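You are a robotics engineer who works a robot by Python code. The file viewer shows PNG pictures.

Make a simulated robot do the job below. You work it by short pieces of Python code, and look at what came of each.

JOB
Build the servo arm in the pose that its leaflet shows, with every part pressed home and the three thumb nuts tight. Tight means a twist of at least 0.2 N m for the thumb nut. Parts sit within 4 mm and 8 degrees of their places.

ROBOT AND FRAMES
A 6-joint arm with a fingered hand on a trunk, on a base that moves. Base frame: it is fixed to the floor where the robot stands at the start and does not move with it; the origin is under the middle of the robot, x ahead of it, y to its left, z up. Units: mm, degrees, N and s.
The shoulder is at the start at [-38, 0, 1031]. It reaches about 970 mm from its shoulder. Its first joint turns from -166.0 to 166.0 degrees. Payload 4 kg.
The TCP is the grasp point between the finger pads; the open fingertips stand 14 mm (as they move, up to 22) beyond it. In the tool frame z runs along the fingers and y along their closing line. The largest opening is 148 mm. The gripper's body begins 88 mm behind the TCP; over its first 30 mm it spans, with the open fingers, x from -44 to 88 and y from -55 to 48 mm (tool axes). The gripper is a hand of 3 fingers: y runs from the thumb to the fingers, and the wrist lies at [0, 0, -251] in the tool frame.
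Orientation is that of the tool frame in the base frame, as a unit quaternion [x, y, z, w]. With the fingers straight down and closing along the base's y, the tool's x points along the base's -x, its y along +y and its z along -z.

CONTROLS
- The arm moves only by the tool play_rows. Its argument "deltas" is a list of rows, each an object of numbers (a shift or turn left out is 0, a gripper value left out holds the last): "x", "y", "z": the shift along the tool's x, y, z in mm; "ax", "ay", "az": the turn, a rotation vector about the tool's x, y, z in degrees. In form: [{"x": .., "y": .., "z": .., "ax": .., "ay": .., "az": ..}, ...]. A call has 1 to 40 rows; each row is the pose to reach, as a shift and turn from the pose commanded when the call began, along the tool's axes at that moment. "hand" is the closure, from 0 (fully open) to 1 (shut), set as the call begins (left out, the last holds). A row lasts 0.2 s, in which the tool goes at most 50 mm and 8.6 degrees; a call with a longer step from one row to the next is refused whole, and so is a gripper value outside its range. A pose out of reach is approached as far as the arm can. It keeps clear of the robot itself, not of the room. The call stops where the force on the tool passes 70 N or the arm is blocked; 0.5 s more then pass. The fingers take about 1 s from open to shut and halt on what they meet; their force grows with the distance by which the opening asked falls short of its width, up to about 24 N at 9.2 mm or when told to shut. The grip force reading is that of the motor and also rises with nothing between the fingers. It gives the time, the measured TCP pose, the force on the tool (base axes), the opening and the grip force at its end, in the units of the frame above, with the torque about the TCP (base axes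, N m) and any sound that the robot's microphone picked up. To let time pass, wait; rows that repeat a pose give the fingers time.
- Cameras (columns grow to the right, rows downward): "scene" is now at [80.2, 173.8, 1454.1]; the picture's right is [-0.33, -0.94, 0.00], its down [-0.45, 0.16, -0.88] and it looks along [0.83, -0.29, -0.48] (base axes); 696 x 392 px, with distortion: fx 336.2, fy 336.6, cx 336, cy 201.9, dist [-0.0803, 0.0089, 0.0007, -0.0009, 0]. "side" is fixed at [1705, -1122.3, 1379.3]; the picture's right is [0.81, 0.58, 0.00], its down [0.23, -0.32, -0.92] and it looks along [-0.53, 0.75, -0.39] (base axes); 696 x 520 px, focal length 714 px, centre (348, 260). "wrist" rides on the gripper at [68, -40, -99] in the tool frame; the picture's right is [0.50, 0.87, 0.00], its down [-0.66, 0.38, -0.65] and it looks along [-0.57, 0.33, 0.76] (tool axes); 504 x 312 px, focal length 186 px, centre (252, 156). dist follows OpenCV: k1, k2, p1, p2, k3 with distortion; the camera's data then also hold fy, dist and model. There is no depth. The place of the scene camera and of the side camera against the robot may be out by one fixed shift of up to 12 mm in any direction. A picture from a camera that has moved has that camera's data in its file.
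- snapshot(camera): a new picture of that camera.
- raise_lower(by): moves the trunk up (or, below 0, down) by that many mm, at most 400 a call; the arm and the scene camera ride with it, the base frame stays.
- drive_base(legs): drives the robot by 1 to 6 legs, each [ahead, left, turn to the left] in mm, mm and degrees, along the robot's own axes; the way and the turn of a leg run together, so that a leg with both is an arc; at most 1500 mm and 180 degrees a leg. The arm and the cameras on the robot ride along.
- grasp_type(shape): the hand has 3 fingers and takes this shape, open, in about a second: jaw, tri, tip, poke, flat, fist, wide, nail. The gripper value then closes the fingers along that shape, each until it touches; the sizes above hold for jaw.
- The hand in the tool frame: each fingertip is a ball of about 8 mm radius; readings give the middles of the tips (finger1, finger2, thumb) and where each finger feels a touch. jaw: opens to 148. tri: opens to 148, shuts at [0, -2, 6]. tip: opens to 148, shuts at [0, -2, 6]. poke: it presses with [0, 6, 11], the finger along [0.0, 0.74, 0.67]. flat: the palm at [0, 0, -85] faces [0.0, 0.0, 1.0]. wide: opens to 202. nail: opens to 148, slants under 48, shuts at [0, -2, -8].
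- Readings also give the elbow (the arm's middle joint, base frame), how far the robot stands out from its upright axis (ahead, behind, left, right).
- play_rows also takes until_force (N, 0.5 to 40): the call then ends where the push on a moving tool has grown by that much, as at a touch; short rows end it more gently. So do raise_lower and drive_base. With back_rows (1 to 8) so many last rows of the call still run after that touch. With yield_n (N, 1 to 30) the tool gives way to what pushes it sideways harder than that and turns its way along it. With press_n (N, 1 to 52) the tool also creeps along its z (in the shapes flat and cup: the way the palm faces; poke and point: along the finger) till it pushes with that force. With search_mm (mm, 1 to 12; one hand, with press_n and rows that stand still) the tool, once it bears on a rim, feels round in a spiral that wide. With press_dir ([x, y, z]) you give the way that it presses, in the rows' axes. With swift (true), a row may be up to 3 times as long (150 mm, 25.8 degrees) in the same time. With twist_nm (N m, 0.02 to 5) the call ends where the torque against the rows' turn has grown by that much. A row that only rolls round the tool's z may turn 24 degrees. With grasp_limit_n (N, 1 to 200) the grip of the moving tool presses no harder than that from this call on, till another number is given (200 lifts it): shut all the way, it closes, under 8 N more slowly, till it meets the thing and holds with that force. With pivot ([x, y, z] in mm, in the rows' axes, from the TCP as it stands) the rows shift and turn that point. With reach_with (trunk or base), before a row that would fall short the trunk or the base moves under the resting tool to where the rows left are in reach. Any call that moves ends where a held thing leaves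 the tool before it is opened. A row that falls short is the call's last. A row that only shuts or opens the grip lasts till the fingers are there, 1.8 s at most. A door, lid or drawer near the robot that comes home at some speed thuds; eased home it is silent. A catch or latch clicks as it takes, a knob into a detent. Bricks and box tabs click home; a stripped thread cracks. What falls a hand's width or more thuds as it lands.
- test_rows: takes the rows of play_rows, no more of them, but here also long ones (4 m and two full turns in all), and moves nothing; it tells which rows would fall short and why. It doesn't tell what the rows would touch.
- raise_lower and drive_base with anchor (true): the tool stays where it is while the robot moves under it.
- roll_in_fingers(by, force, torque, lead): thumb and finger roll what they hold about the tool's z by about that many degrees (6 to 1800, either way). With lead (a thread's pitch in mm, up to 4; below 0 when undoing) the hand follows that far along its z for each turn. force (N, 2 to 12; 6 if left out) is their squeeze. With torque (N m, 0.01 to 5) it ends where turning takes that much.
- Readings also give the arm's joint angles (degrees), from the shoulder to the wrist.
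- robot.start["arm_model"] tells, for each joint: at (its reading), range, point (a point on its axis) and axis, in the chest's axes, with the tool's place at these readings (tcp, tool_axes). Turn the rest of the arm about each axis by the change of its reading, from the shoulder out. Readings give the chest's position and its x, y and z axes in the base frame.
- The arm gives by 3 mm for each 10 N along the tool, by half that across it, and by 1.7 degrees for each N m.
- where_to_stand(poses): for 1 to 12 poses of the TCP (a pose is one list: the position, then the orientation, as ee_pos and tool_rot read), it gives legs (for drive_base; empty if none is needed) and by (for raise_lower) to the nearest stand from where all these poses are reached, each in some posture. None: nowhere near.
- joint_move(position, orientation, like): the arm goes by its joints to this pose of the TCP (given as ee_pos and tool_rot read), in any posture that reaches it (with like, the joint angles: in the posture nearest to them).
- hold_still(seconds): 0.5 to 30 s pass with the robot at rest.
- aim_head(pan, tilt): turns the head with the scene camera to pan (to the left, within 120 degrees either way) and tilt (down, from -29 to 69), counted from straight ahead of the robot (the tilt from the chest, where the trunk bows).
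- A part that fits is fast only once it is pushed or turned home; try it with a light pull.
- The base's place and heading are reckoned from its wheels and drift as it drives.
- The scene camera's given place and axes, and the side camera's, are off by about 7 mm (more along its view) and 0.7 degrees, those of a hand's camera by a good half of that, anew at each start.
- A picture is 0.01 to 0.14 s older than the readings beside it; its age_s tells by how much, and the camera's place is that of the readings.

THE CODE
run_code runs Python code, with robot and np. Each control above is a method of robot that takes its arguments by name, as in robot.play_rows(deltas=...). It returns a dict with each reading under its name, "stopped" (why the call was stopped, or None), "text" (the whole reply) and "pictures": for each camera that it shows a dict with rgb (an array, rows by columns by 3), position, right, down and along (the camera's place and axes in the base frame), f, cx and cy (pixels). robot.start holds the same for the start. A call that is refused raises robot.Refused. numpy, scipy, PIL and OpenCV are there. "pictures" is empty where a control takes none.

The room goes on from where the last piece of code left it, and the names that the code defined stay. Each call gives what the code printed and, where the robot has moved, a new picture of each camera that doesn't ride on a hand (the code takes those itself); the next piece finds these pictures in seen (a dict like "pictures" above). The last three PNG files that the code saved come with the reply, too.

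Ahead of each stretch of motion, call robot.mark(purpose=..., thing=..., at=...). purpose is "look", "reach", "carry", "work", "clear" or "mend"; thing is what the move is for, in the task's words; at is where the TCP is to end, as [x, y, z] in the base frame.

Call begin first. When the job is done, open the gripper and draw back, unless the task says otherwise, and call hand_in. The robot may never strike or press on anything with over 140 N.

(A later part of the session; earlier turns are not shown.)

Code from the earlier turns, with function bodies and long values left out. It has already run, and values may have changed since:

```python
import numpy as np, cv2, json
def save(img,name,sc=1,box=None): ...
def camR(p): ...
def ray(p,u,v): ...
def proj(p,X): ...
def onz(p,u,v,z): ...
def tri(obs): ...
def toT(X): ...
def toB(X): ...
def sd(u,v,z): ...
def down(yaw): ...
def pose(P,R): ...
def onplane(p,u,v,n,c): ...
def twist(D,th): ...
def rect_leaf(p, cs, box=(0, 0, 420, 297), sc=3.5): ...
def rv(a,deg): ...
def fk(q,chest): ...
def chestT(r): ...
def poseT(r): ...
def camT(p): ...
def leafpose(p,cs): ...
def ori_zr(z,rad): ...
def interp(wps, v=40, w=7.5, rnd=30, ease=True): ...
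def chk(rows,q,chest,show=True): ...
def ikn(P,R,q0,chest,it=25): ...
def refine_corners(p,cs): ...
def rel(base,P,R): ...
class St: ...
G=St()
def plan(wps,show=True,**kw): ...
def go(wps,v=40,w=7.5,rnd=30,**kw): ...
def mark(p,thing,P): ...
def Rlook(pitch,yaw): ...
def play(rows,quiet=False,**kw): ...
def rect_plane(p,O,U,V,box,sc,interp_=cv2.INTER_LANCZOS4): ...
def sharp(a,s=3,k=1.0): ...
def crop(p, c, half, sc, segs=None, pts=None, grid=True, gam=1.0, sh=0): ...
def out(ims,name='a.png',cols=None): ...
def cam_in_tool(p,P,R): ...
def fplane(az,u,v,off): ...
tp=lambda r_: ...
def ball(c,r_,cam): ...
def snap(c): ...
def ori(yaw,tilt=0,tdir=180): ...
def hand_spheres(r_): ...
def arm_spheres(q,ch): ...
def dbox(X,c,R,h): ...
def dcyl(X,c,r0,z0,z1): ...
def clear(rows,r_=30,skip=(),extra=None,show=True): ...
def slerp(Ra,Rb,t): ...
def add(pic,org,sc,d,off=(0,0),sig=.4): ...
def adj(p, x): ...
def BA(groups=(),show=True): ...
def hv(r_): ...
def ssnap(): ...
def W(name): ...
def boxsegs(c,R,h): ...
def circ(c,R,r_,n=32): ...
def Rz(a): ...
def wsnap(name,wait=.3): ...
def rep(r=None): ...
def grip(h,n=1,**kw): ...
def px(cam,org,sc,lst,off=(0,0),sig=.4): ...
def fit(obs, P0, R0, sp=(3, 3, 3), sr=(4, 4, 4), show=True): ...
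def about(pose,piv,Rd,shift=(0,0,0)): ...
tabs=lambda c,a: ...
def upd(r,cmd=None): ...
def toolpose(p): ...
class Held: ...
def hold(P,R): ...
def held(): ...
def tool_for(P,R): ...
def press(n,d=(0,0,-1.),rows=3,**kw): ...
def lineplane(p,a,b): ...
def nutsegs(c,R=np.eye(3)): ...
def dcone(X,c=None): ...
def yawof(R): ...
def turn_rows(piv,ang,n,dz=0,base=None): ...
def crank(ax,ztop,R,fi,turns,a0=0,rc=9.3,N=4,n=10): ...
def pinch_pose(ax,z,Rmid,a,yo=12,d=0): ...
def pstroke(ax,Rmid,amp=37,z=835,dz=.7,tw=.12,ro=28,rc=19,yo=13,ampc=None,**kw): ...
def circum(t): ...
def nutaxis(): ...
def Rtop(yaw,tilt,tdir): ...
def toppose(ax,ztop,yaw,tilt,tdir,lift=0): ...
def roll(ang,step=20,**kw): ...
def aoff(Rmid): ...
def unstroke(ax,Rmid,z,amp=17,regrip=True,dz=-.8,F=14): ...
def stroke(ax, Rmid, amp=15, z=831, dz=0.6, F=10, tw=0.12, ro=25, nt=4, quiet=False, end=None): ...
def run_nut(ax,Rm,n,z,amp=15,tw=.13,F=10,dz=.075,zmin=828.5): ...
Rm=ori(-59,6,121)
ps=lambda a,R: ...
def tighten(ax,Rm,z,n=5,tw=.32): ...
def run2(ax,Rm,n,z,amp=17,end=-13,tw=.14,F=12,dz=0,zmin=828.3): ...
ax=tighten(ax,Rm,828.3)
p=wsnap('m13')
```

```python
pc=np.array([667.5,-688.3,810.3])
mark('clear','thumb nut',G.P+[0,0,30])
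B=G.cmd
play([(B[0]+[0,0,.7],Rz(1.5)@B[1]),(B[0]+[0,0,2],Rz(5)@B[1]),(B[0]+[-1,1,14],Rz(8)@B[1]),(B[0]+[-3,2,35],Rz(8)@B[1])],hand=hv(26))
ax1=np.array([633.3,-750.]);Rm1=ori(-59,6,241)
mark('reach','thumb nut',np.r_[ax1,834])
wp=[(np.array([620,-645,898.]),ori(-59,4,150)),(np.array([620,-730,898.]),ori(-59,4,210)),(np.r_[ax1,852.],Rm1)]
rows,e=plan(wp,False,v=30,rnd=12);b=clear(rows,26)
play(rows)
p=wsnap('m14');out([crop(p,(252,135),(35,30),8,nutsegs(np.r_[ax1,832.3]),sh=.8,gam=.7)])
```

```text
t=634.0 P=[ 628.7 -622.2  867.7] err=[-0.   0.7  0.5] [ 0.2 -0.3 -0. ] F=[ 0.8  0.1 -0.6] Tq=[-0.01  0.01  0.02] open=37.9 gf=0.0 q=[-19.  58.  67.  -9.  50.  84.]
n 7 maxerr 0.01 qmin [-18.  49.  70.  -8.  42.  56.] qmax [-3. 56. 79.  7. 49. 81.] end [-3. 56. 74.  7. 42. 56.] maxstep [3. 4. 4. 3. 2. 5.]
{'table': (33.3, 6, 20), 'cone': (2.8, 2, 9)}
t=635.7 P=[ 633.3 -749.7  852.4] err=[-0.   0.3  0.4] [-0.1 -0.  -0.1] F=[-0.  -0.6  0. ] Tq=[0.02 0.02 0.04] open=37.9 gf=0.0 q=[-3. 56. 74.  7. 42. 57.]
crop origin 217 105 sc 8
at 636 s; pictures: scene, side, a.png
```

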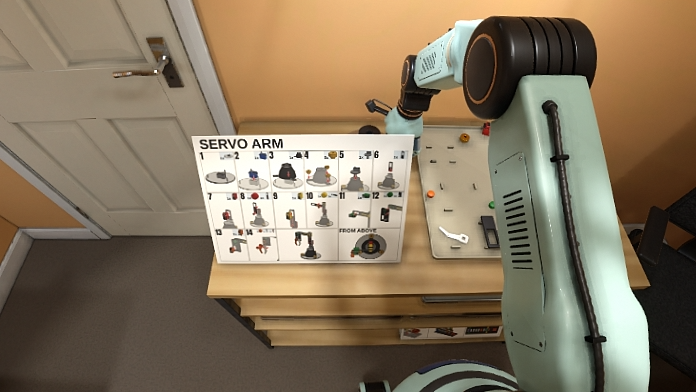

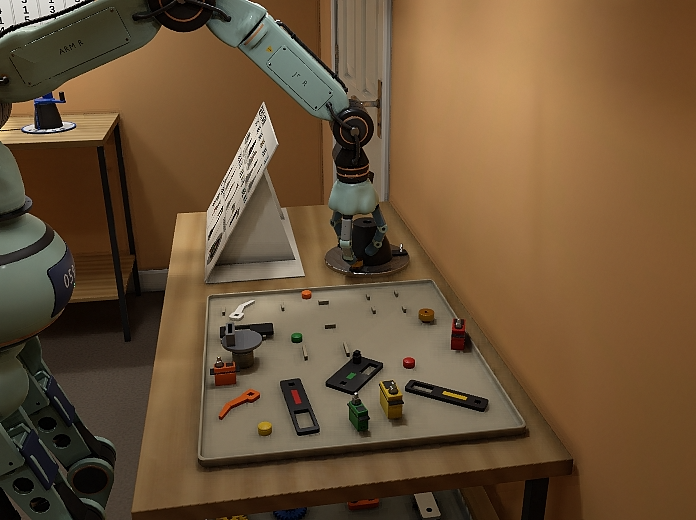

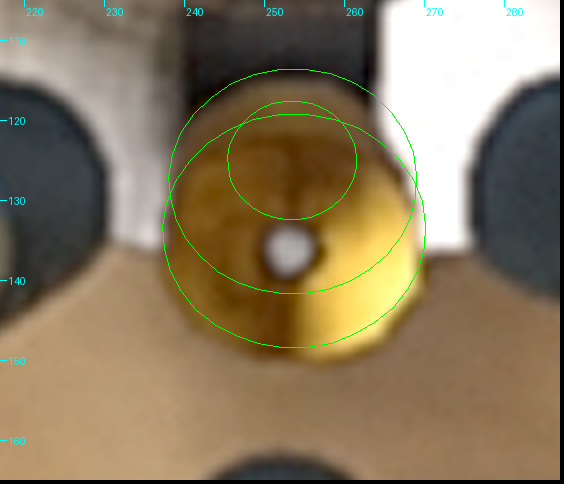

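```python
ax1=onz(p,217+290/8,105+251/8,832.3)[:2];print(ax1)
mark('work','thumb nut',np.r_[ax1,834])
go([(np.r_[ax1,828.3]-Rm1@[0,0,5.7],Rm1)],v=12)
for i in range(4):
    r=stroke(ax1,Rm1,amp=15,end=-9,F=200,tw=.36,z=828.0,nt=8,dz=1.5)
    ax1=ax1+.4*(nutaxis()-ax1)
    if r['stopped'] or G.Tq[2]>.285:break
print(robot.hold_still(seconds=.5)['torque'])
```

```text
[ 632.17 -751.19]
t=636.5 P=[ 630.8 -750.9  833.2] err=[-1.   0.8 -0.8] [-0.3 -0.  -0.1] F=[-0.1  0.4  0. ] Tq=[-0.01  0.02 -0.02] open=37.9 gf=0.1 q=[-3. 57. 74.  7. 41. 56.]
t=641.1 Fo=[ 0.1 -0.   0.1] F=[-5.7 -0.4 -0.5] Tz=0.28 gf=23.8 a=-9  
t=645.8 Fo=[ 0.4 -0.4  0.6] F=[-3.4 -0.7  1.7] Tz=0.30 gf=23.9 a=-8  
[-0.05, 0.01, 0.27]
at 646 s; pictures: scene, side
```

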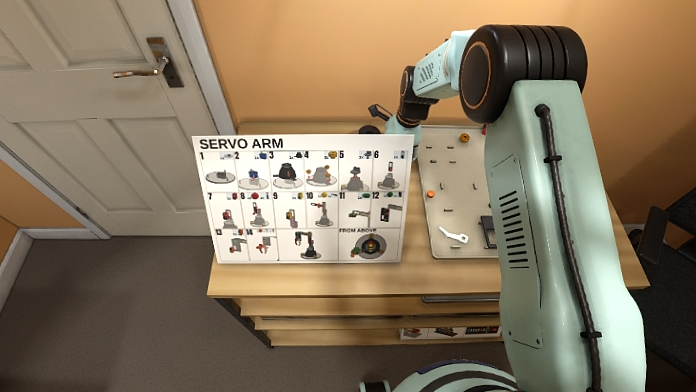

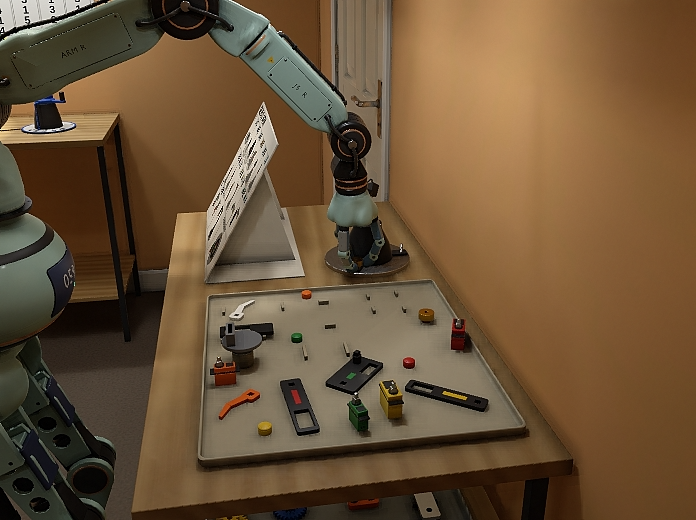

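```python
mark('clear','thumb nut',G.P+[0,0,30])
B=G.cmd
play([(B[0]+[0,0,.7],Rz(1.5)@B[1]),(B[0]+[0,0,2],Rz(5)@B[1]),(B[0]+[-1,-1,14],Rz(8)@B[1]),(B[0]+[-2,-3,40],Rz(8)@B[1]),(B[0]+[-2,-3,68],Rz(12)@B[1])],hand=hv(26))
mark('reach','base with housing',pc+[0,0,20])
Rg=down(1)
wp=[(np.r_[pc[:2]+[-6,-8],905.],down(-15)),(np.r_[pc[:2],880.],Rg)]
rows,e=plan(wp,False,v=25,rnd=10);b=clear(rows,60)
play(rows,hand=hv(66))
p=wsnap('p0');sp=ssnap()
def platesegs(c,th):
    c=np.array(c,float);o=[circ(c,np.eye(3),87,48),circ(c+[0,0,72.5],np.eye(3),27.8),circ(c+[0,0,72.5],np.eye(3),8)]
    for k in range(3): o+=[circ(c+Rz(th+120*k)@[71.3,0,22],np.eye(3),13 if k else 3)]
    return o
out([crop(p,(252,120),(110,90),4.5,platesegs(pc,1),sh=.8,gam=.7),crop(sp,(367,250),(48,35),8,platesegs(pc,1),gam=.7)])
```

```text
t=647.8 P=[ 630.6 -754.4  898.7] err=[ 0.2  0.1 -1.5] [0.  0.2 0.1] F=[1.1 0.3 0.2] Tq=[ 0.03 -0.01  0.  ] open=36.5 gf=0.1 q=[-3. 51. 75.  7. 47. 53.]
n 9 maxerr 0.04 qmin [-10.  51.  56.  -1.  48.   9.] qmax [-3. 62. 74.  6. 58. 50.] end [-10.  62.  56.  -1.  58.   9.] maxstep [1. 2. 3. 1. 2. 7.]
{'cone': (9.0, 3, 9)}
t=649.9 P=[ 668.6 -689.3  879.5] err=[ 1.1 -1.  -0.5] [-0.2  0.2  0.4] F=[-1.6 -0.2  0.4] Tq=[0.01 0.01 0.  ] open=114.5 gf=0.0 q=[-10.  62.  54.  -1.  59.   9.]
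crop origin 142 30 sc 4.5
crop origin 319 215 sc 8
at 650 s; pictures: scene, side, a.png
```

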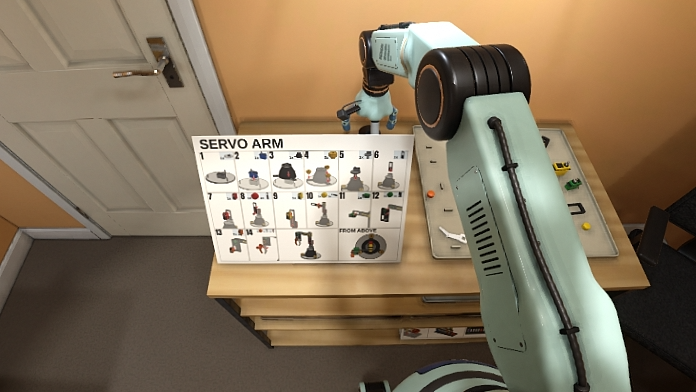

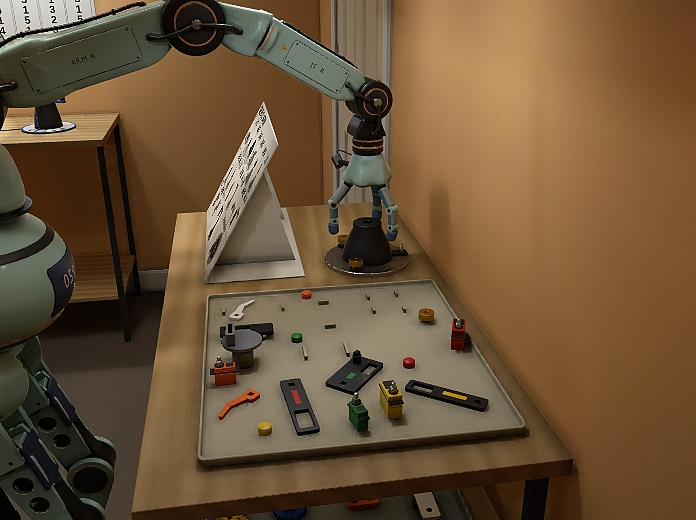

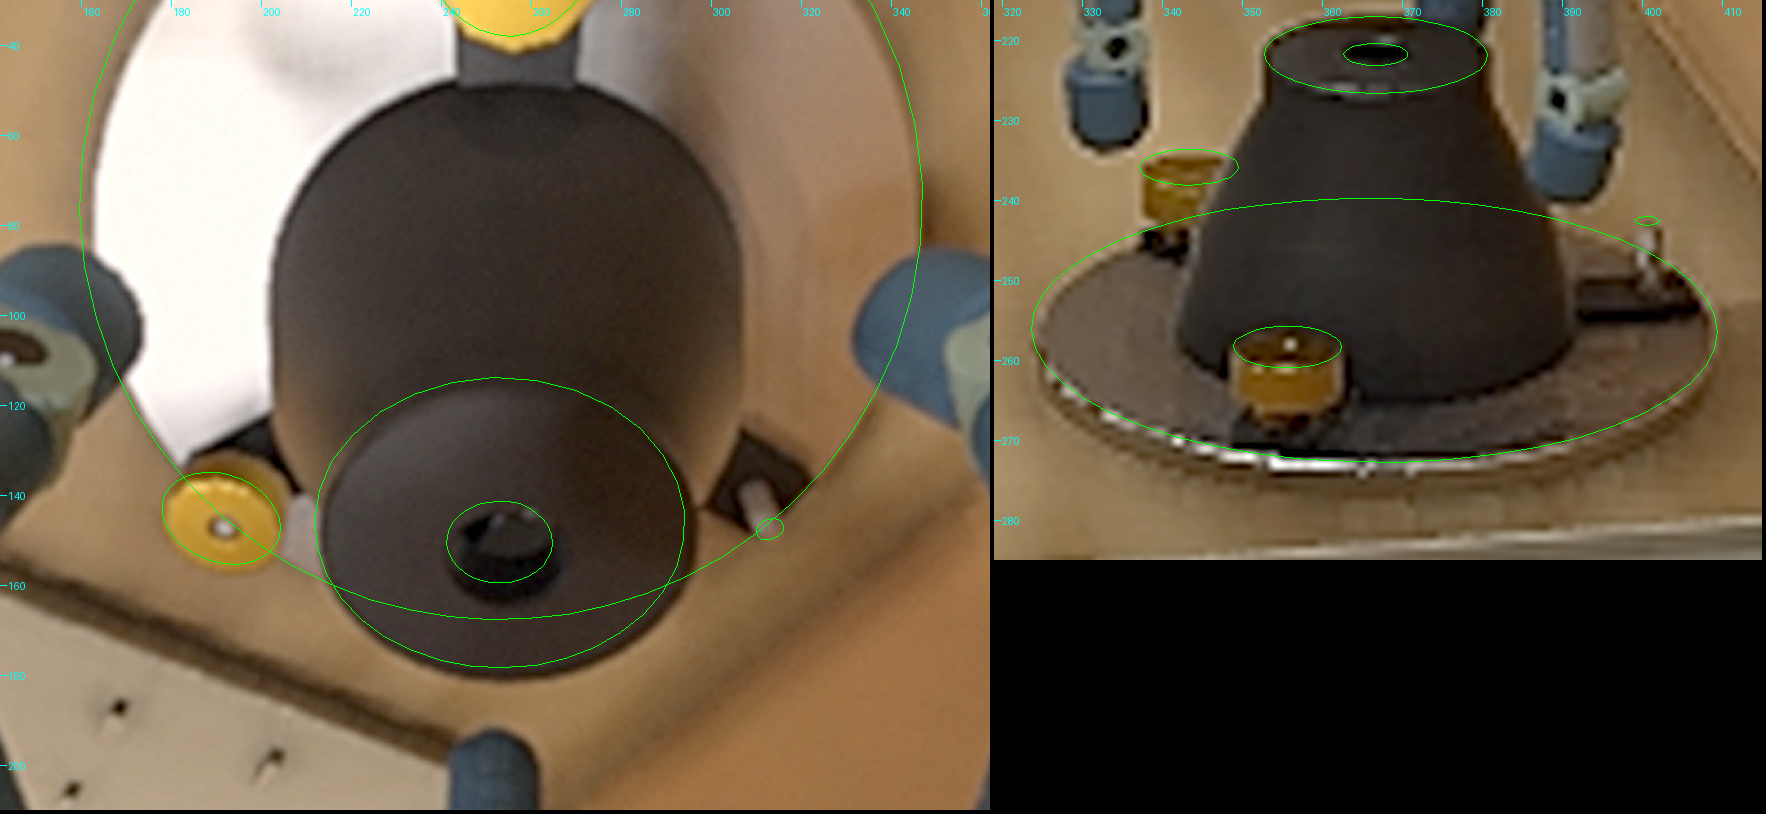

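```python
c0=np.array([668.2,-689.0])
go([(np.r_[c0,831.],Rg)],v=25)
grip(1,grasp_limit_n=200)
mark('work','base with housing',[657,-727,832])
c1=np.array([657.,-727.])
rows=interp([G.cmd,(np.r_[c1,832.3],down(90.5))],v=10,w=6)
r=play(rows[:8]);print(r['fingertips'])
r=play(rows[8:]);print(r['fingertips'])
p=wsnap('p1');sp=ssnap();pn=np.r_[c1,810.3]
out([crop(p,(252,140),(130,90),4,platesegs(pn,90.5),sh=.8,gam=.7),crop(sp,(364,256),(48,35),8,platesegs(pn,90.5),gam=.7)])
```

```text
t=650.9 P=[ 667.8 -687.9  830.7] err=[-0.4  1.1 -0.3] [0.1 0.  0. ] F=[-0.3  0.3  0.3] Tq=[ 0.04  0.01 -0.01] open=114.5 gf=0.0 q=[-10.  67.  53.  -1.  56.   9.]
t=652.7 P=[ 667.9 -688.6  830.9] err=[-0.1 -0.1  0. ] [-0.1  0.1  0.2] F=[ 1.4 -1.1  0.9] Tq=[ 0.02 -0.06  0.04] open=89.2 gf=24.4 q=[-10.  67.  53.  -1.  55.   9.] | mean force: [0.41, 0.06, 0.3] | touch: [[43.8, 25.2, 7.2], [-41.2, 23.0, 7.5], [1.0, -48.8, 7.2]]
  tips [[48.4, 26.9, 6.3], [-43.5, 25.9, 5.7], [0.3, -51.6, 6.1]]
t=654.8 P=[ 662.9 -707.7  831.4] err=[ 0.5  0.2 -0.2] [ 0.3  0.3 -1.8] F=[2.2 2.7 2. ] Tq=[ 0.    0.08 -0.84] open=87.2 gf=23.9 q=[ -8.  65.  56.  -0.  54. -36.] | touch: [[47.8, 26.6, 7.0], [-35.8, 22.3, 6.7], [0.2, -45.8, 7.0]]
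[[51.3, 30.4, 5.9], [-39.7, 24.1, 6.5], [0.1, -51.0, 5.3]]
t=656.9 P=[ 657.6 -726.3  833.1] err=[0.6 0.7 0.8] [ 0.3  0.  -1.6] F=[1.4 5.1 1.3] Tq=[ 0.06  0.18 -0.61] open=86.5 gf=23.5 q=[ -7.  64.  60.  -0.  52. -82.] | touch: [[48.7, 25.6, 6.8], [-34.1, 24.9, 7.2], [-0.4, -45.0, 6.3]]
[[51.4, 29.0, 5.8], [-39.4, 27.5, 6.2], [0.1, -49.9, 6.1]]
crop origin 122 50 sc 4
crop origin 316 221 sc 8
at 657 s; pictures: scene, side, a.png
```

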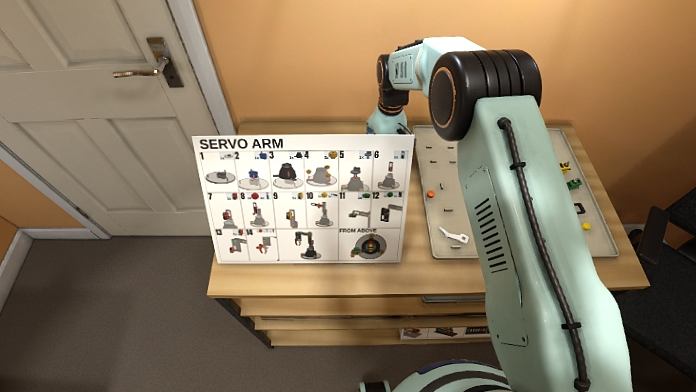

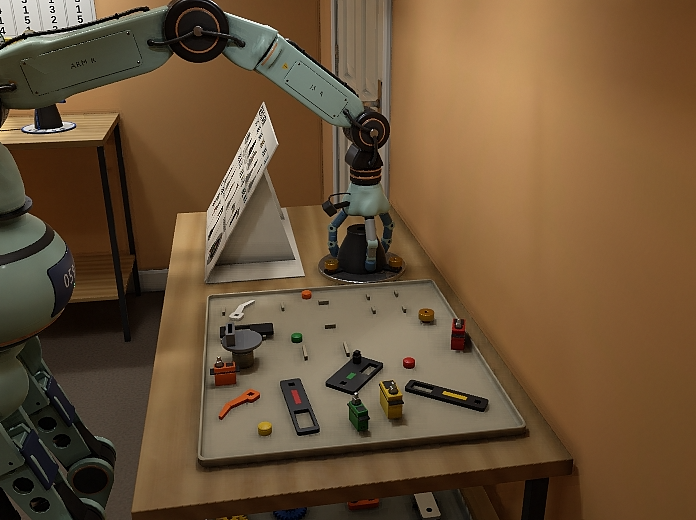

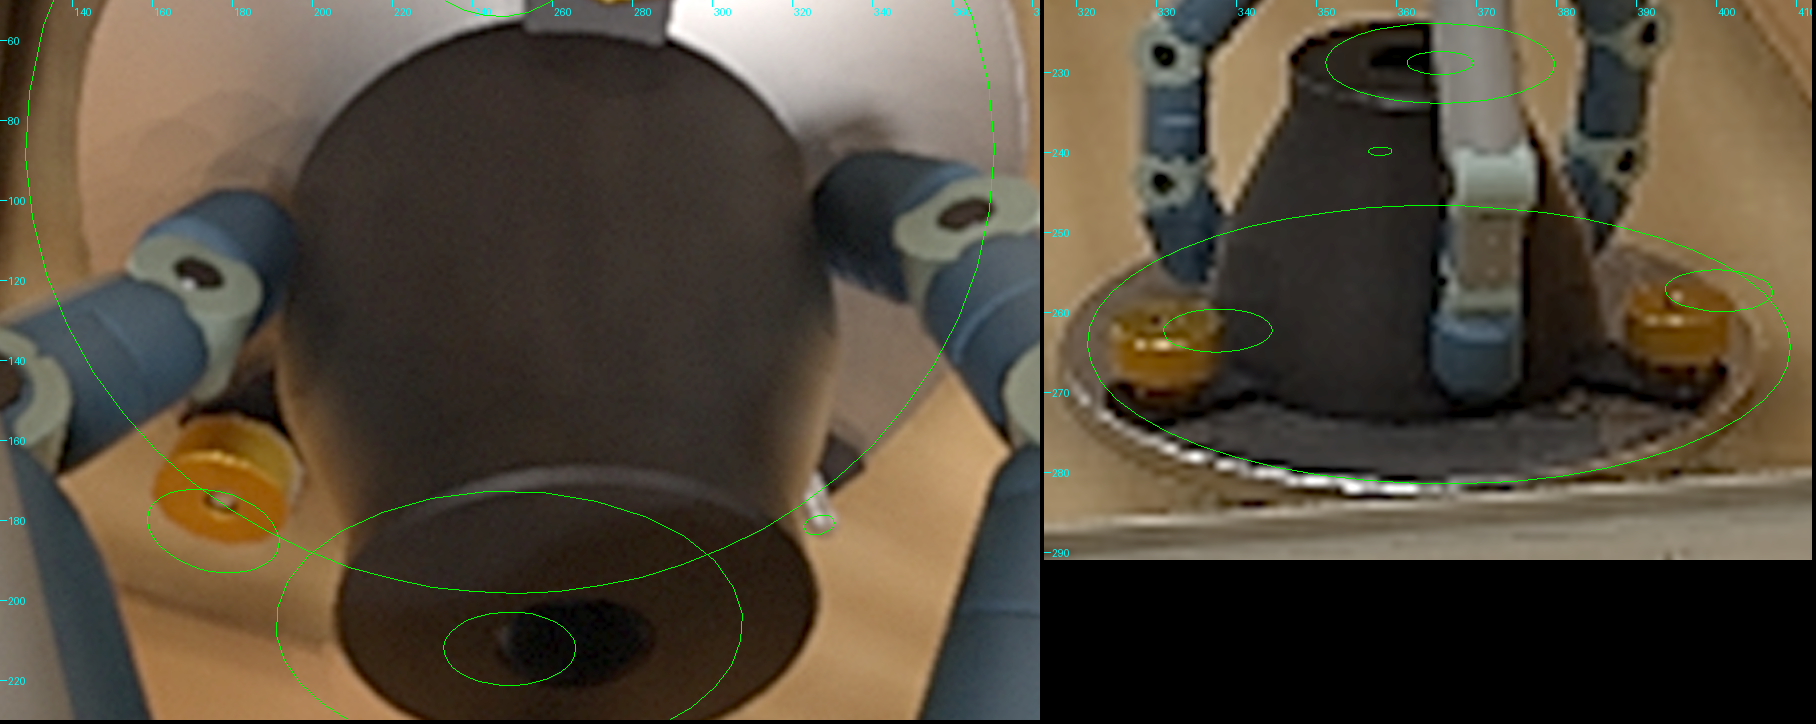

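```python
go([(np.array([666.,-728.5,832.3]),down(94.5))],v=5,w=2.5)
mark('clear','base with housing',[659,-727,900])
G.cmd=(G.P.copy(),G.R.copy())
play([(G.P+[-.5,0,.3],Rz(-.3)@G.R),(np.array([661,-727,835.]),down(93)),(np.array([659,-727,852.]),down(91)),(np.array([659,-727,880.]),down(88)),(np.array([659,-727,905.]),down(85))],hand=hv(66))
p=wsnap('p2');sp=ssnap();pn=np.array([658,-727,810.3])
out([crop(p,(252,100),(110,100),4.5,platesegs(pn,90),sh=.8,gam=.7),crop(sp,(364,256),(48,35),8,platesegs(pn,90),gam=.7)])
```

```text
t=658.1 P=[ 662.1 -727.6  831.7] err=[-3.9  0.9 -0.6] [ 0.1  0.6 -1.1] F=[-7.8  4.1  3.5] Tq=[ 0.    0.23 -0.45] open=86.1 gf=23.7 q=[ -7.  65.  56.  -0.  54. -87.] | touch: [[51.0, 26.2, 6.2], [-33.1, 26.6, 6.2], [1.1, -43.1, 7.5]]
t=660.4 P=[ 661.5 -728.6  904.6] err=[ 2.5 -1.6 -0.4] [ 0.2 -0.6  0.7] F=[-0.9 -0.6  0.3] Tq=[-0.01 -0.01 -0.03] open=117.8 gf=0.0 q=[ -7.  57.  61.  -1.  57. -79.]
crop origin 142 0 sc 4.5
crop origin 316 221 sc 8
at 660 s; pictures: scene, side, a.png
```

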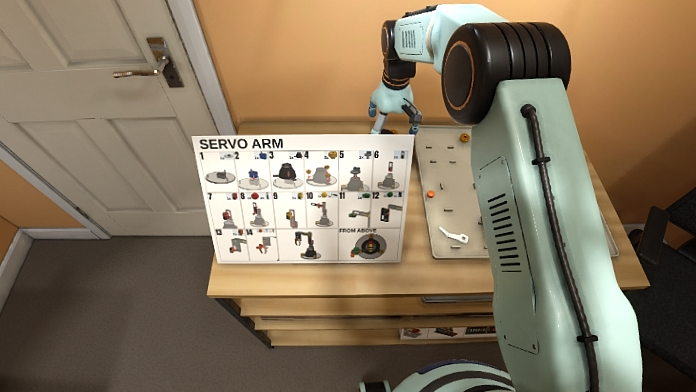

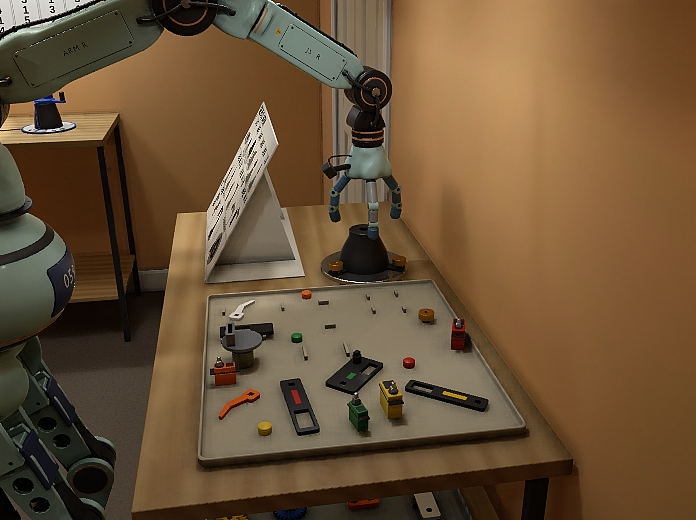

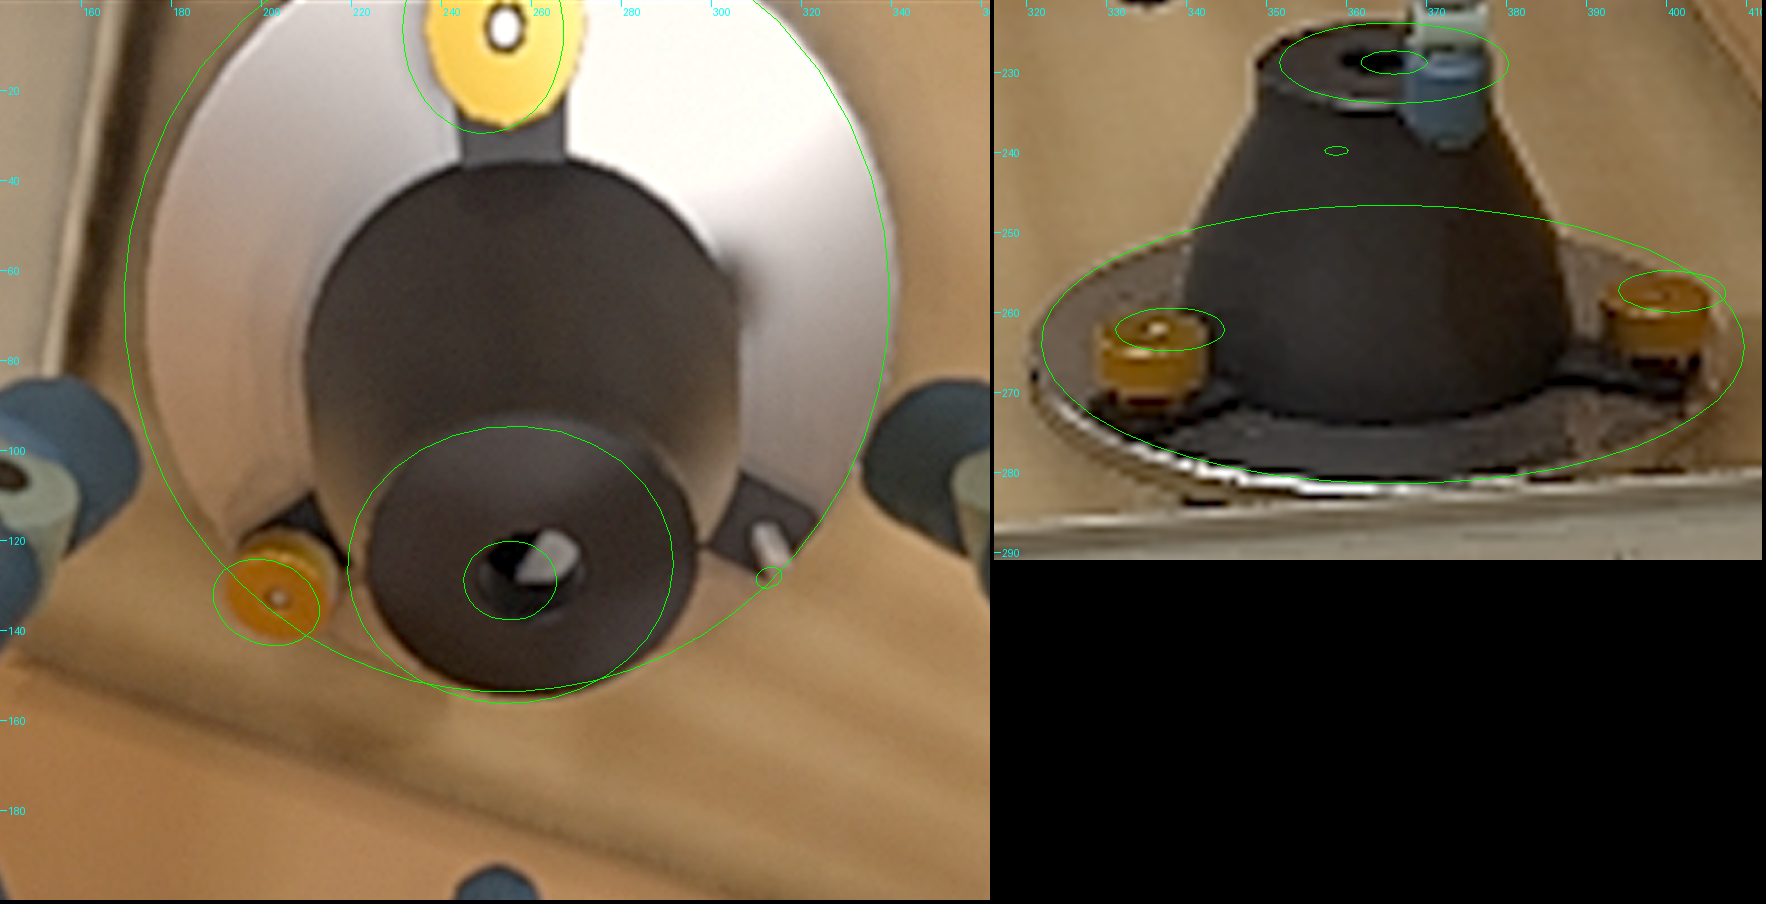

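```python
NM=[Rz(120*k)@[71.3,0,22] for k in range(3)]
o=px(p,(142,0),4.5,[(NM[1],(505,28)),(NM[2],(278,598)),(NM[0],(777,562))])+px(sp,(316,221),8,[(NM[1],(1157,330)),(NM[2],(1656,294))],(994,0),.6)
pc,Rpl=fit(o,pn,Rz(90),sp=(5,5,.7),sr=(.01,.01,5));th=np.degrees(np.arctan2(Rpl[1,0],Rpl[0,0]));print(th, onz(p,142+531/4.5,572/4.5,883))
nB=np.array([710.4,-972.3,821.6]);Rn=ori(106,6,166)
Pn=nB-[0,0,4.5]-Rn@[0,0,5.7]
mark('reach','thumb nut',Pn)
wp=[(np.array([675,-800,905.]),slerp(G.cmd[1],Rn,.4)),(Pn+[-3,10,45],Rn),(Pn+[0,0,22],Rn)]
rows,e=plan(wp,False,v=35,rnd=15);b=clear(rows,45)
play(rows,hand=hv(28));print(G.r['fingertips'])
p=wsnap('q0')
out(crop(p,(252,135),(50,35),8,nutsegs(nB),sh=.8,gam=.8))
```

```text
fit P [ 655.6 -724.9  809. ] d [-2.4  2.1 -1.3 -0.  -0.  -0.3] +- [0.2 0.2 0.5 0.  0.  0.2] res [0.4 0.3 2.3 0.2 0.5]
89.73945181795955 [ 654.49 -724.82  883.  ]
n 9 maxerr 0.01 qmin [  -5.   57.   39.   -1.   54. -120.] qmax [ 13.  72.  61.   1.  58. -83.] end [  13.   72.   39.    1.   58. -120.] maxstep [3. 4. 6. 1. 1. 6.]
{'wall': (45.7, 8, 14), 'table': (24.1, 8, 9), 'cone': (8.5, 0, 9)}
t=662.8 P=[ 712.4 -972.6  846.9] err=[ 2.6 -0.4  2.1] [-0.5 -0.1  0.4] F=[-0.2  0.5  0.9] Tq=[ 0.02 -0.02  0.01] open=39.3 gf=0.0 q=[  13.   73.   38.    1.   59. -120.]
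[[23.8, 15.1, 6.1], [-23.5, 12.9, 6.2], [0.2, -28.1, 6.0]]
crop origin 202 100 sc 8
at 663 s; pictures: scene, side, a.png
```

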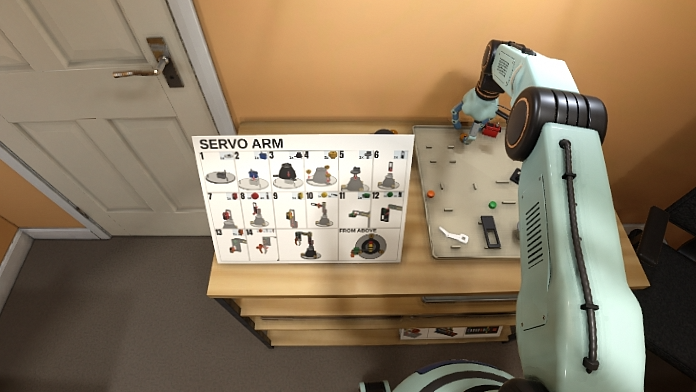

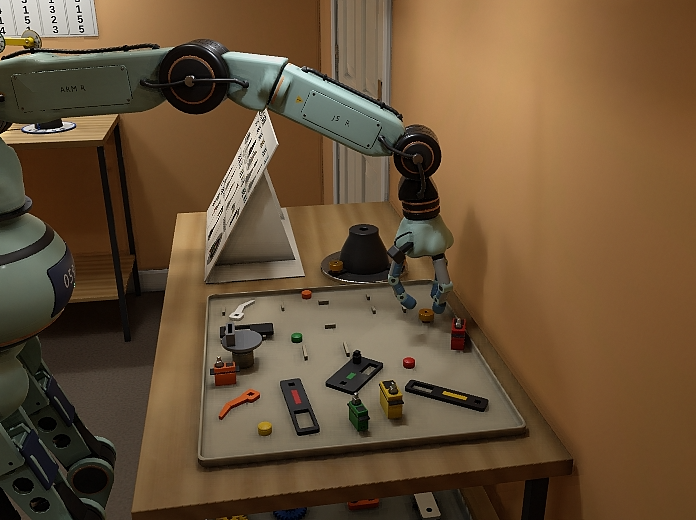

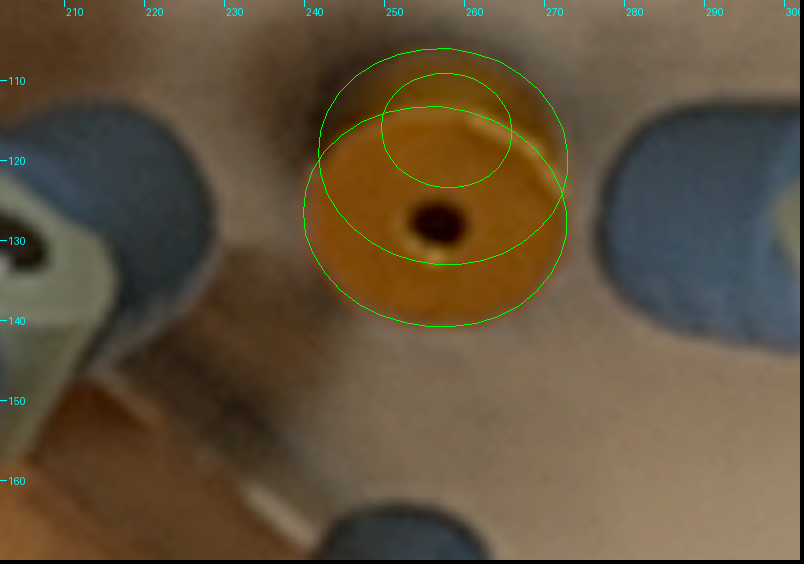

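```python
pc[2]=810.3
go([(Pn,Rn)],v=15)
grip(1,grasp_limit_n=8)
hold(nB,np.eye(3))
s0=pc+Rz(th)@[71.3,0,0];Rd=Rz(-76)
T1=tool_for(s0+[0,0,22.5+18+14],Rd);Rm=T1[1]
mark('carry','thumb nut',T1[0]-[0,0,30])
wp=[(G.cmd[0]+[-8,10,50],Rn),(np.array([665,-780,922.]),slerp(Rn,Rm,.6)),(T1[0]+[0,-22,52],Rm),(T1[0]+[0,0,22],Rm),T1]
rows,e=plan(wp,False,v=35,rnd=12);b=clear(rows,21,extra=[[0,0,10,14]])
if min(v[0] for v in b.values())>5 and e<1:
    play(rows);print(G.r['fingertips'])
    p=wsnap('q1');sp=ssnap();Ph,Rh=held()
    sg=nutsegs(Ph)+[(np.array([s0,s0+[0,0,22.5]]),(255,255,0))]
    out([crop(p,(252,125),(45,45),9,sg,sh=.8,gam=.7)])
```

```text
t=663.8 P=[ 709.2 -970.6  821.3] err=[-0.6  1.5 -1.5] [ 0.1  0.1 -0.2] F=[ 0.2 -0.4  1.4] Tq=[ 0.01  0.04 -0.03] open=39.3 gf=0.2 q=[  13.   75.   37.    1.   57. -120.] | touch: [[23.0, 12.9, 15.4], -, -]
t=665.3 P=[ 709.4 -970.6  821.1] err=[-0.1  0.8 -0.9] [-0.  -0.2 -0.1] F=[-1.2  0.1 -0.4] Tq=[ 0.03 -0.    0.  ] open=22.2 gf=7.6 q=[  13.   75.   37.    1.   57. -120.] | mean force: [-0.01, -0.07, 0.42] | touch: [[12.7, 6.8, 5.9], [-10.0, 8.0, 5.5], [0.9, -12.0, 5.3]]
  tips [[16.9, 9.9, 6.0], [-15.9, 8.2, 4.3], [-0.4, -17.2, 5.0]]
n 15 maxerr 0.02 qmin [ -16.   54.   42.   -8.   52. -120.] qmax [ 13.  72.  65.   1.  62. -11.] end [-16.  64.  53.  -8.  60. -11.] maxstep [ 3.  5.  5.  1.  2. 11.]
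{'wall': (55.7, 0, 14), 'table': (13.4, 0, 39), 'cone': (11.0, 11, 39)}
t=668.7 P=[ 656.2 -651.7  865.9] err=[-1.2  0.5  1.6] [ 0.2 -0.1  0.4] F=[ 0.5  0.1 -1.2] Tq=[-0.04  0.01 -0.01] open=21.6 gf=7.8 q=[-16.  64.  54.  -8.  60. -11.] | touch: [[11.3, 7.3, 5.9], [-9.9, 7.6, 4.7], [1.2, -11.6, 4.8]]
[[16.9, 9.9, 6.0], [-15.9, 8.2, 4.3], [0.0, -17.1, 5.8]]
crop origin 207 80 sc 9
at 669 s; pictures: scene, side, a.png
```

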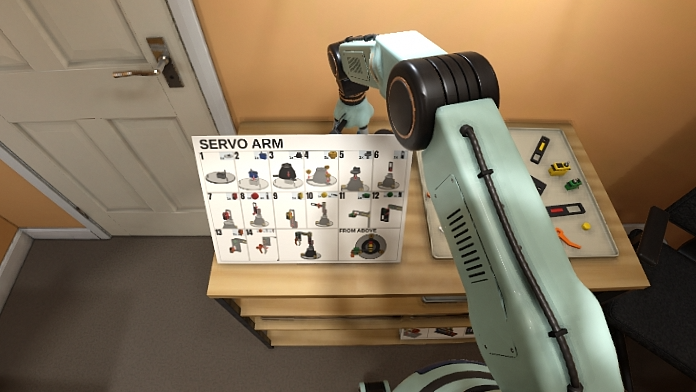

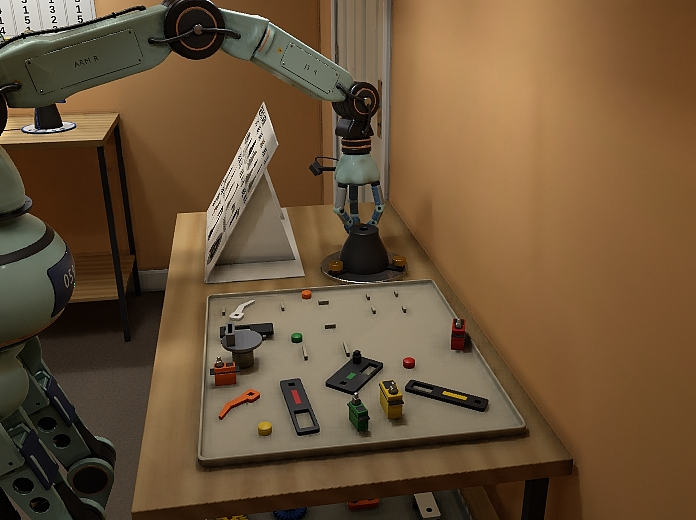

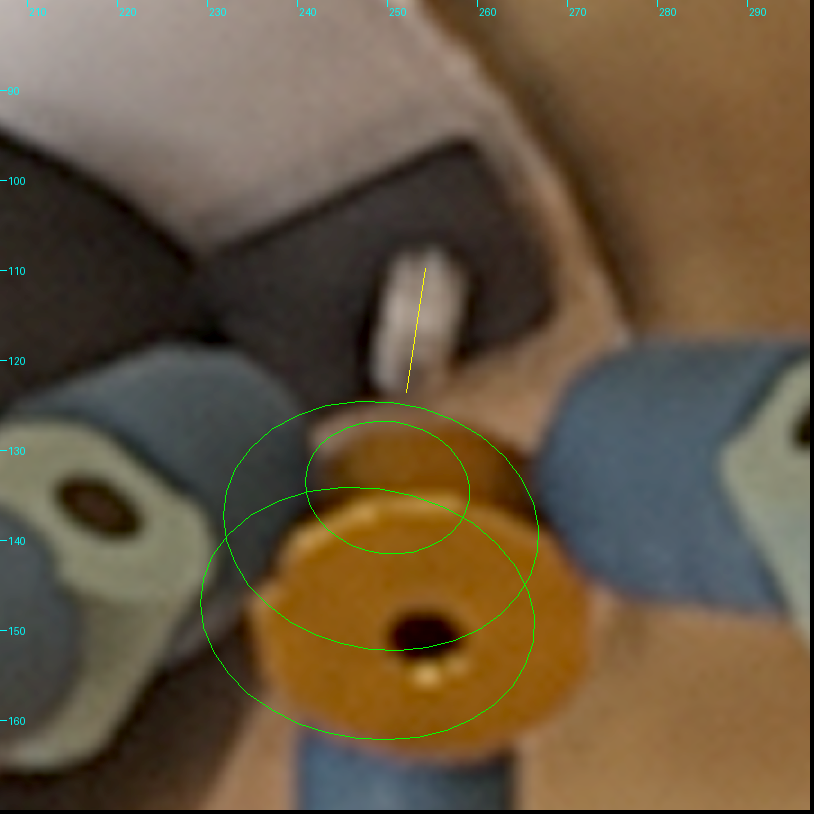

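```python
nt=onz(p,207+424/9,80+640/9,Ph[2]);print(nt)
Rup=G.R@np.diag([1,-1,-1.])
out([crop(p,(253,142),(24,24),18,sh=1.2),crop(p,(253,142),(24,24),18,nutsegs(nt,Rup)[:2]+[(x,(0,200,255)) for x in nutsegs(nt)[:2]],sh=1.2),crop(W('n3'),(253,142),(24,24),18,sh=1.2)])
```

```text
[ 658.32 -649.94  866.39]
crop origin 229 118 sc 18
crop origin 229 118 sc 18
crop origin 229 118 sc 18
at 669 s; pictures: none, as the robot has not moved
```

View /workdir/runs/start0/a.png

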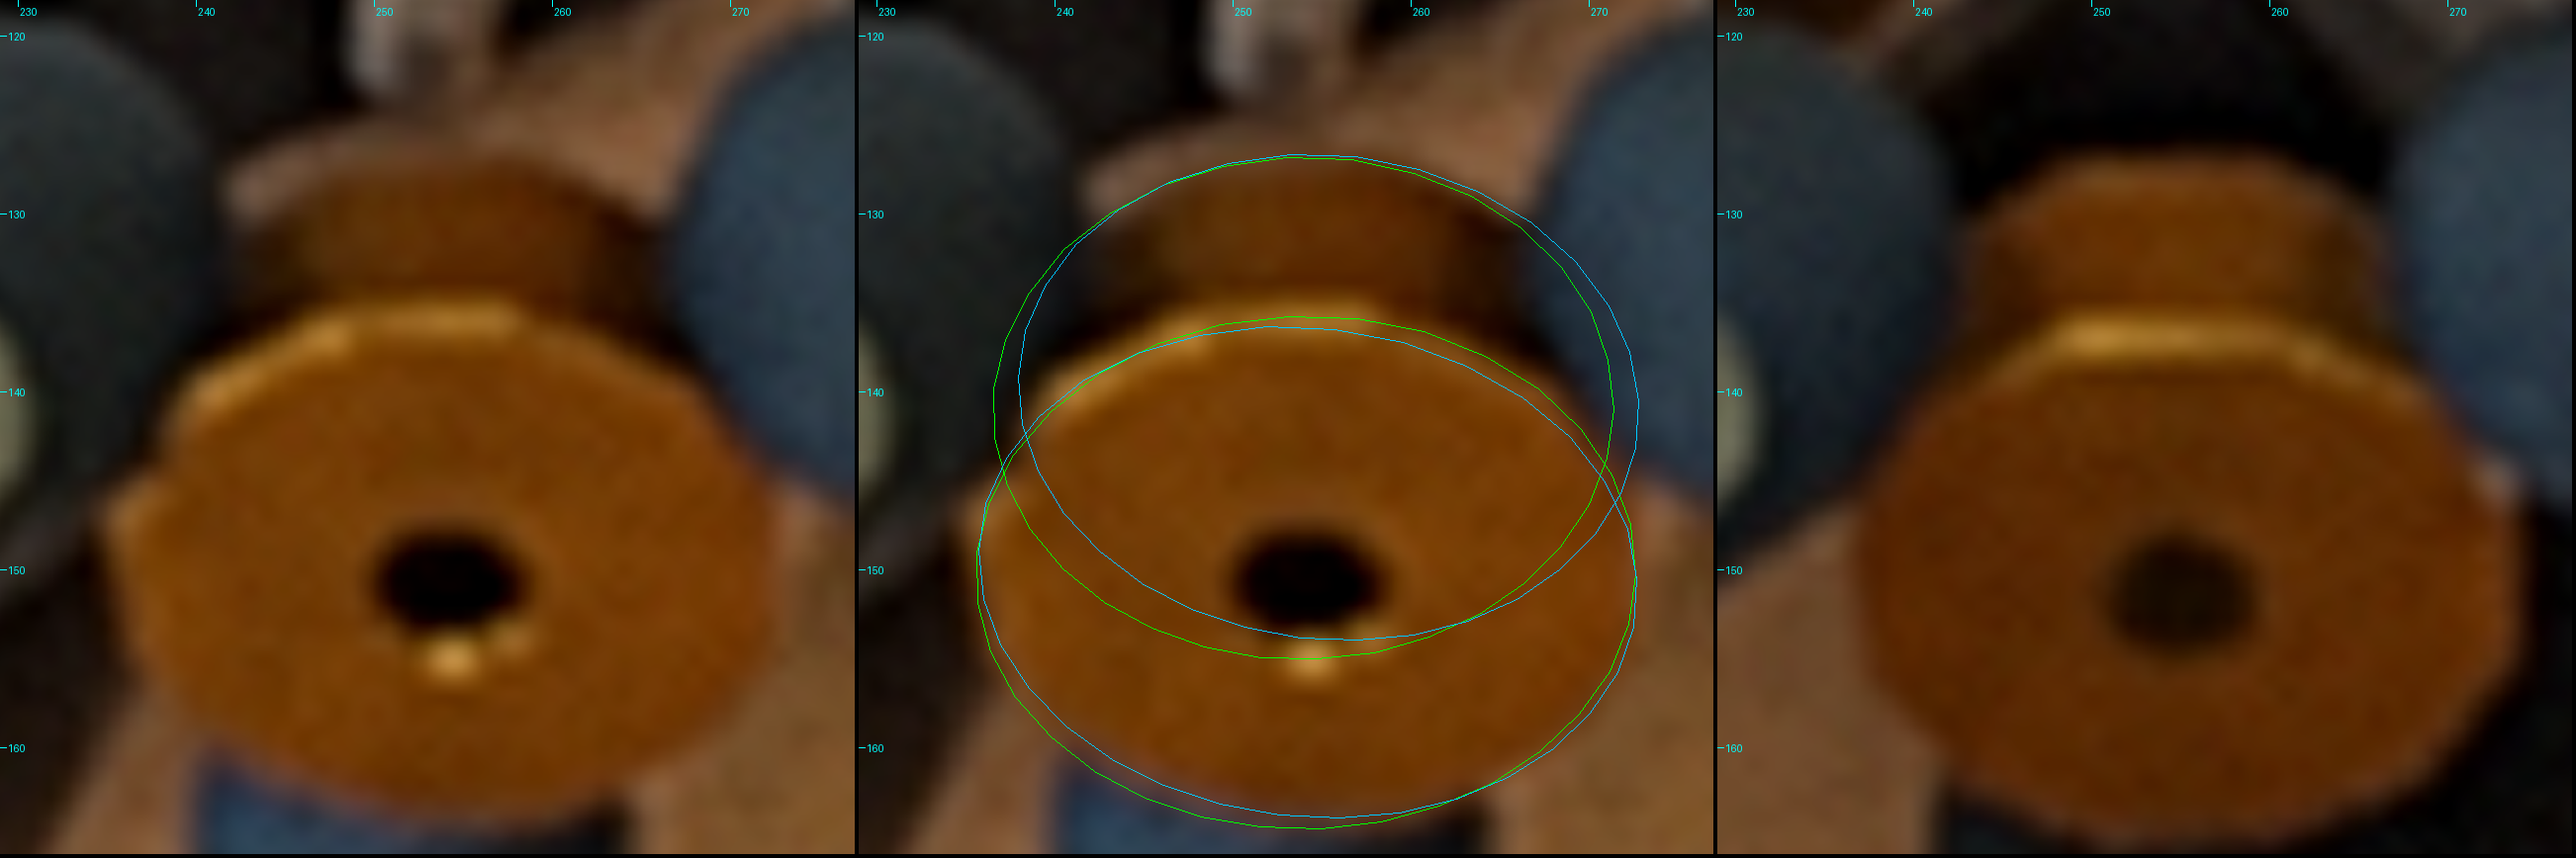

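```python
nt=onplane(p,254.2,151.0,G.R[:,2],G.R[:,2]@(G.P+G.R@[0,0,-1.0]));print(nt,G.R.T@(nt-G.P))
hold(nt,Rup);sb=onz(p,207+421/9,80+279/9,814);print(sb,s0)
s0=np.array([sb[0],sb[1],810.3])
Rv=down(30);go([(s0+[0,0,43]-Rv@G.hP,Rv)],v=8,w=4)
mark('work','thumb nut',G.P-[0,0,20])
r=press(4,rows=13);print(held()[0],r['fingertips'])
```

```text
[ 658.02 -649.68  866.7 ] [ 0.76  2.57 -1.  ]
[ 655.13 -653.24  814.  ] [ 655.97 -653.56  810.3 ]
t=669.7 P=[ 653.8 -656.6  853.4] err=[ 0.5 -1.4  1.1] [-0.1  0.1 -0.2] F=[ 0.6 -0.3 -0.4] Tq=[ 0.04 -0.   -0.01] open=21.6 gf=8.1 q=[-13.  63.  58.  -1.  55. -17.] | touch: [[11.9, 6.9, 5.8], [-9.7, 7.9, 4.6], [0.4, -11.3, 4.5]]
t=672.5 P=[ 652.8 -654.8  836.1] err=[0. 0. 0.] [0. 0. 0.] F=[1.1 2.5 1.6] Tq=[-0.06 -0.01 -0.02] open=20.4 gf=7.7 q=[-13.  65.  57.  -1.  54. -17.] | mean force: [0.22, 1.06, 0.07] | touch: [[11.9, 7.1, 6.4], [-9.8, 7.8, 6.3], [1.8, -10.6, 6.0]]
[ 654.63 -652.87  837.09] [[17.5, 10.6, 5.8], [-15.8, 9.3, 5.4], [0.7, -16.1, 6.2]]
at 673 s; pictures: scene, side
```

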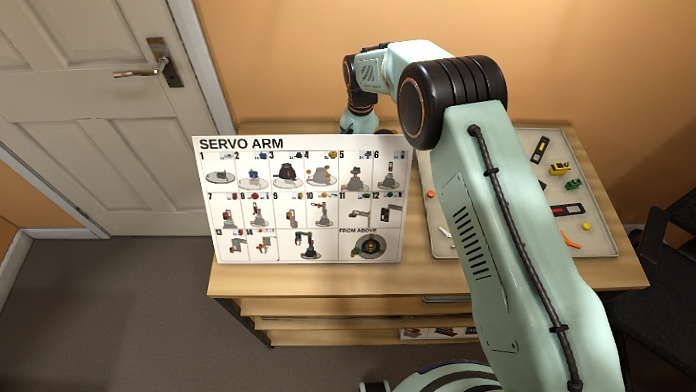

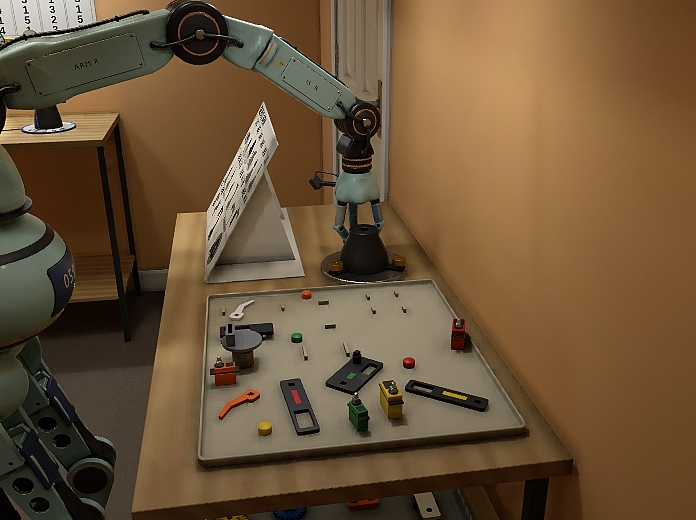

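```python
import time
ax=nutaxis();print(ax,G.r['fingertips'])
mark('work','third thumb nut',[ax[0],ax[1],834])
r=play(turn_rows([ax[0],ax[1],831],-12,3),press_n=3,press_dir=[0,0,1])
ax=nutaxis();print(ax)
Rm=ori(30,6,90)
Pc_=np.array([ax[0],ax[1],831.8]);base=(Pc_-Rm@[0,0,5.7],Rm)
a0=aoff(Rm);print(a0)
p1=about(base,Pc_,Rz(a0+1),(0,0,0))
play([G.cmd,(G.cmd[0]+[0,0,.5],G.cmd[1]),p1],hand=hv(25))
for i in range(3):
    r=stroke(ax,Rm,amp=16,z=831.6)
    ax=ax+.4*(nutaxis()-ax);print(ax)
    if r['stopped']:break
```

```text
[ 654.16 -652.71] [[17.5, 10.6, 5.8], [-15.8, 9.3, 5.4], [0.7, -16.1, 6.2]]
t=673.5 P=[ 653.7 -655.2  834.8] err=[0. 0. 0.] [0. 0. 0.] F=[2.7 0.8 1. ] Tq=[-0.05  0.01  0.01] open=20.5 gf=7.7 q=[-13.  65.  57.  -1.  54.  -5.] | touch: [[13.5, 7.8, 6.2], [-10.0, 9.4, 5.9], [0.9, -10.5, 5.9]]
[ 655.39 -653.27]
-11.994179587022664
t=676.0 P=[ 655.3 -653.1  838.2] err=[-0.2 -0.4  0.7] [-0.1  0.4 -0.1] F=[-0.  -0.6  0.6] Tq=[-0.01  0.    0.01] open=34.1 gf=0.0 q=[-15.  68.  50.  -8.  60.  -0.]
t=679.4 Fo=[-0.1 -0.4 -0.5] F=[-0.3  3.3 -0.2] Tz=0.02 gf=10.5 a=-16  
[ 655.38 -653.03]
t=682.9 Fo=[-0.1  0.3 -0.6] F=[ 1.5 -0.6  0.8] Tz=0.04 gf=10.1 a=-16  
[ 655.34 -653.7 ]
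t=686.6 Fo=[ 0.5  0.4 -0.7] F=[-0.9 -0.2  0. ] Tz=0.01 gf=7.4 a=-16  
[ 655.05 -653.77]
at 687 s; pictures: scene, side
```

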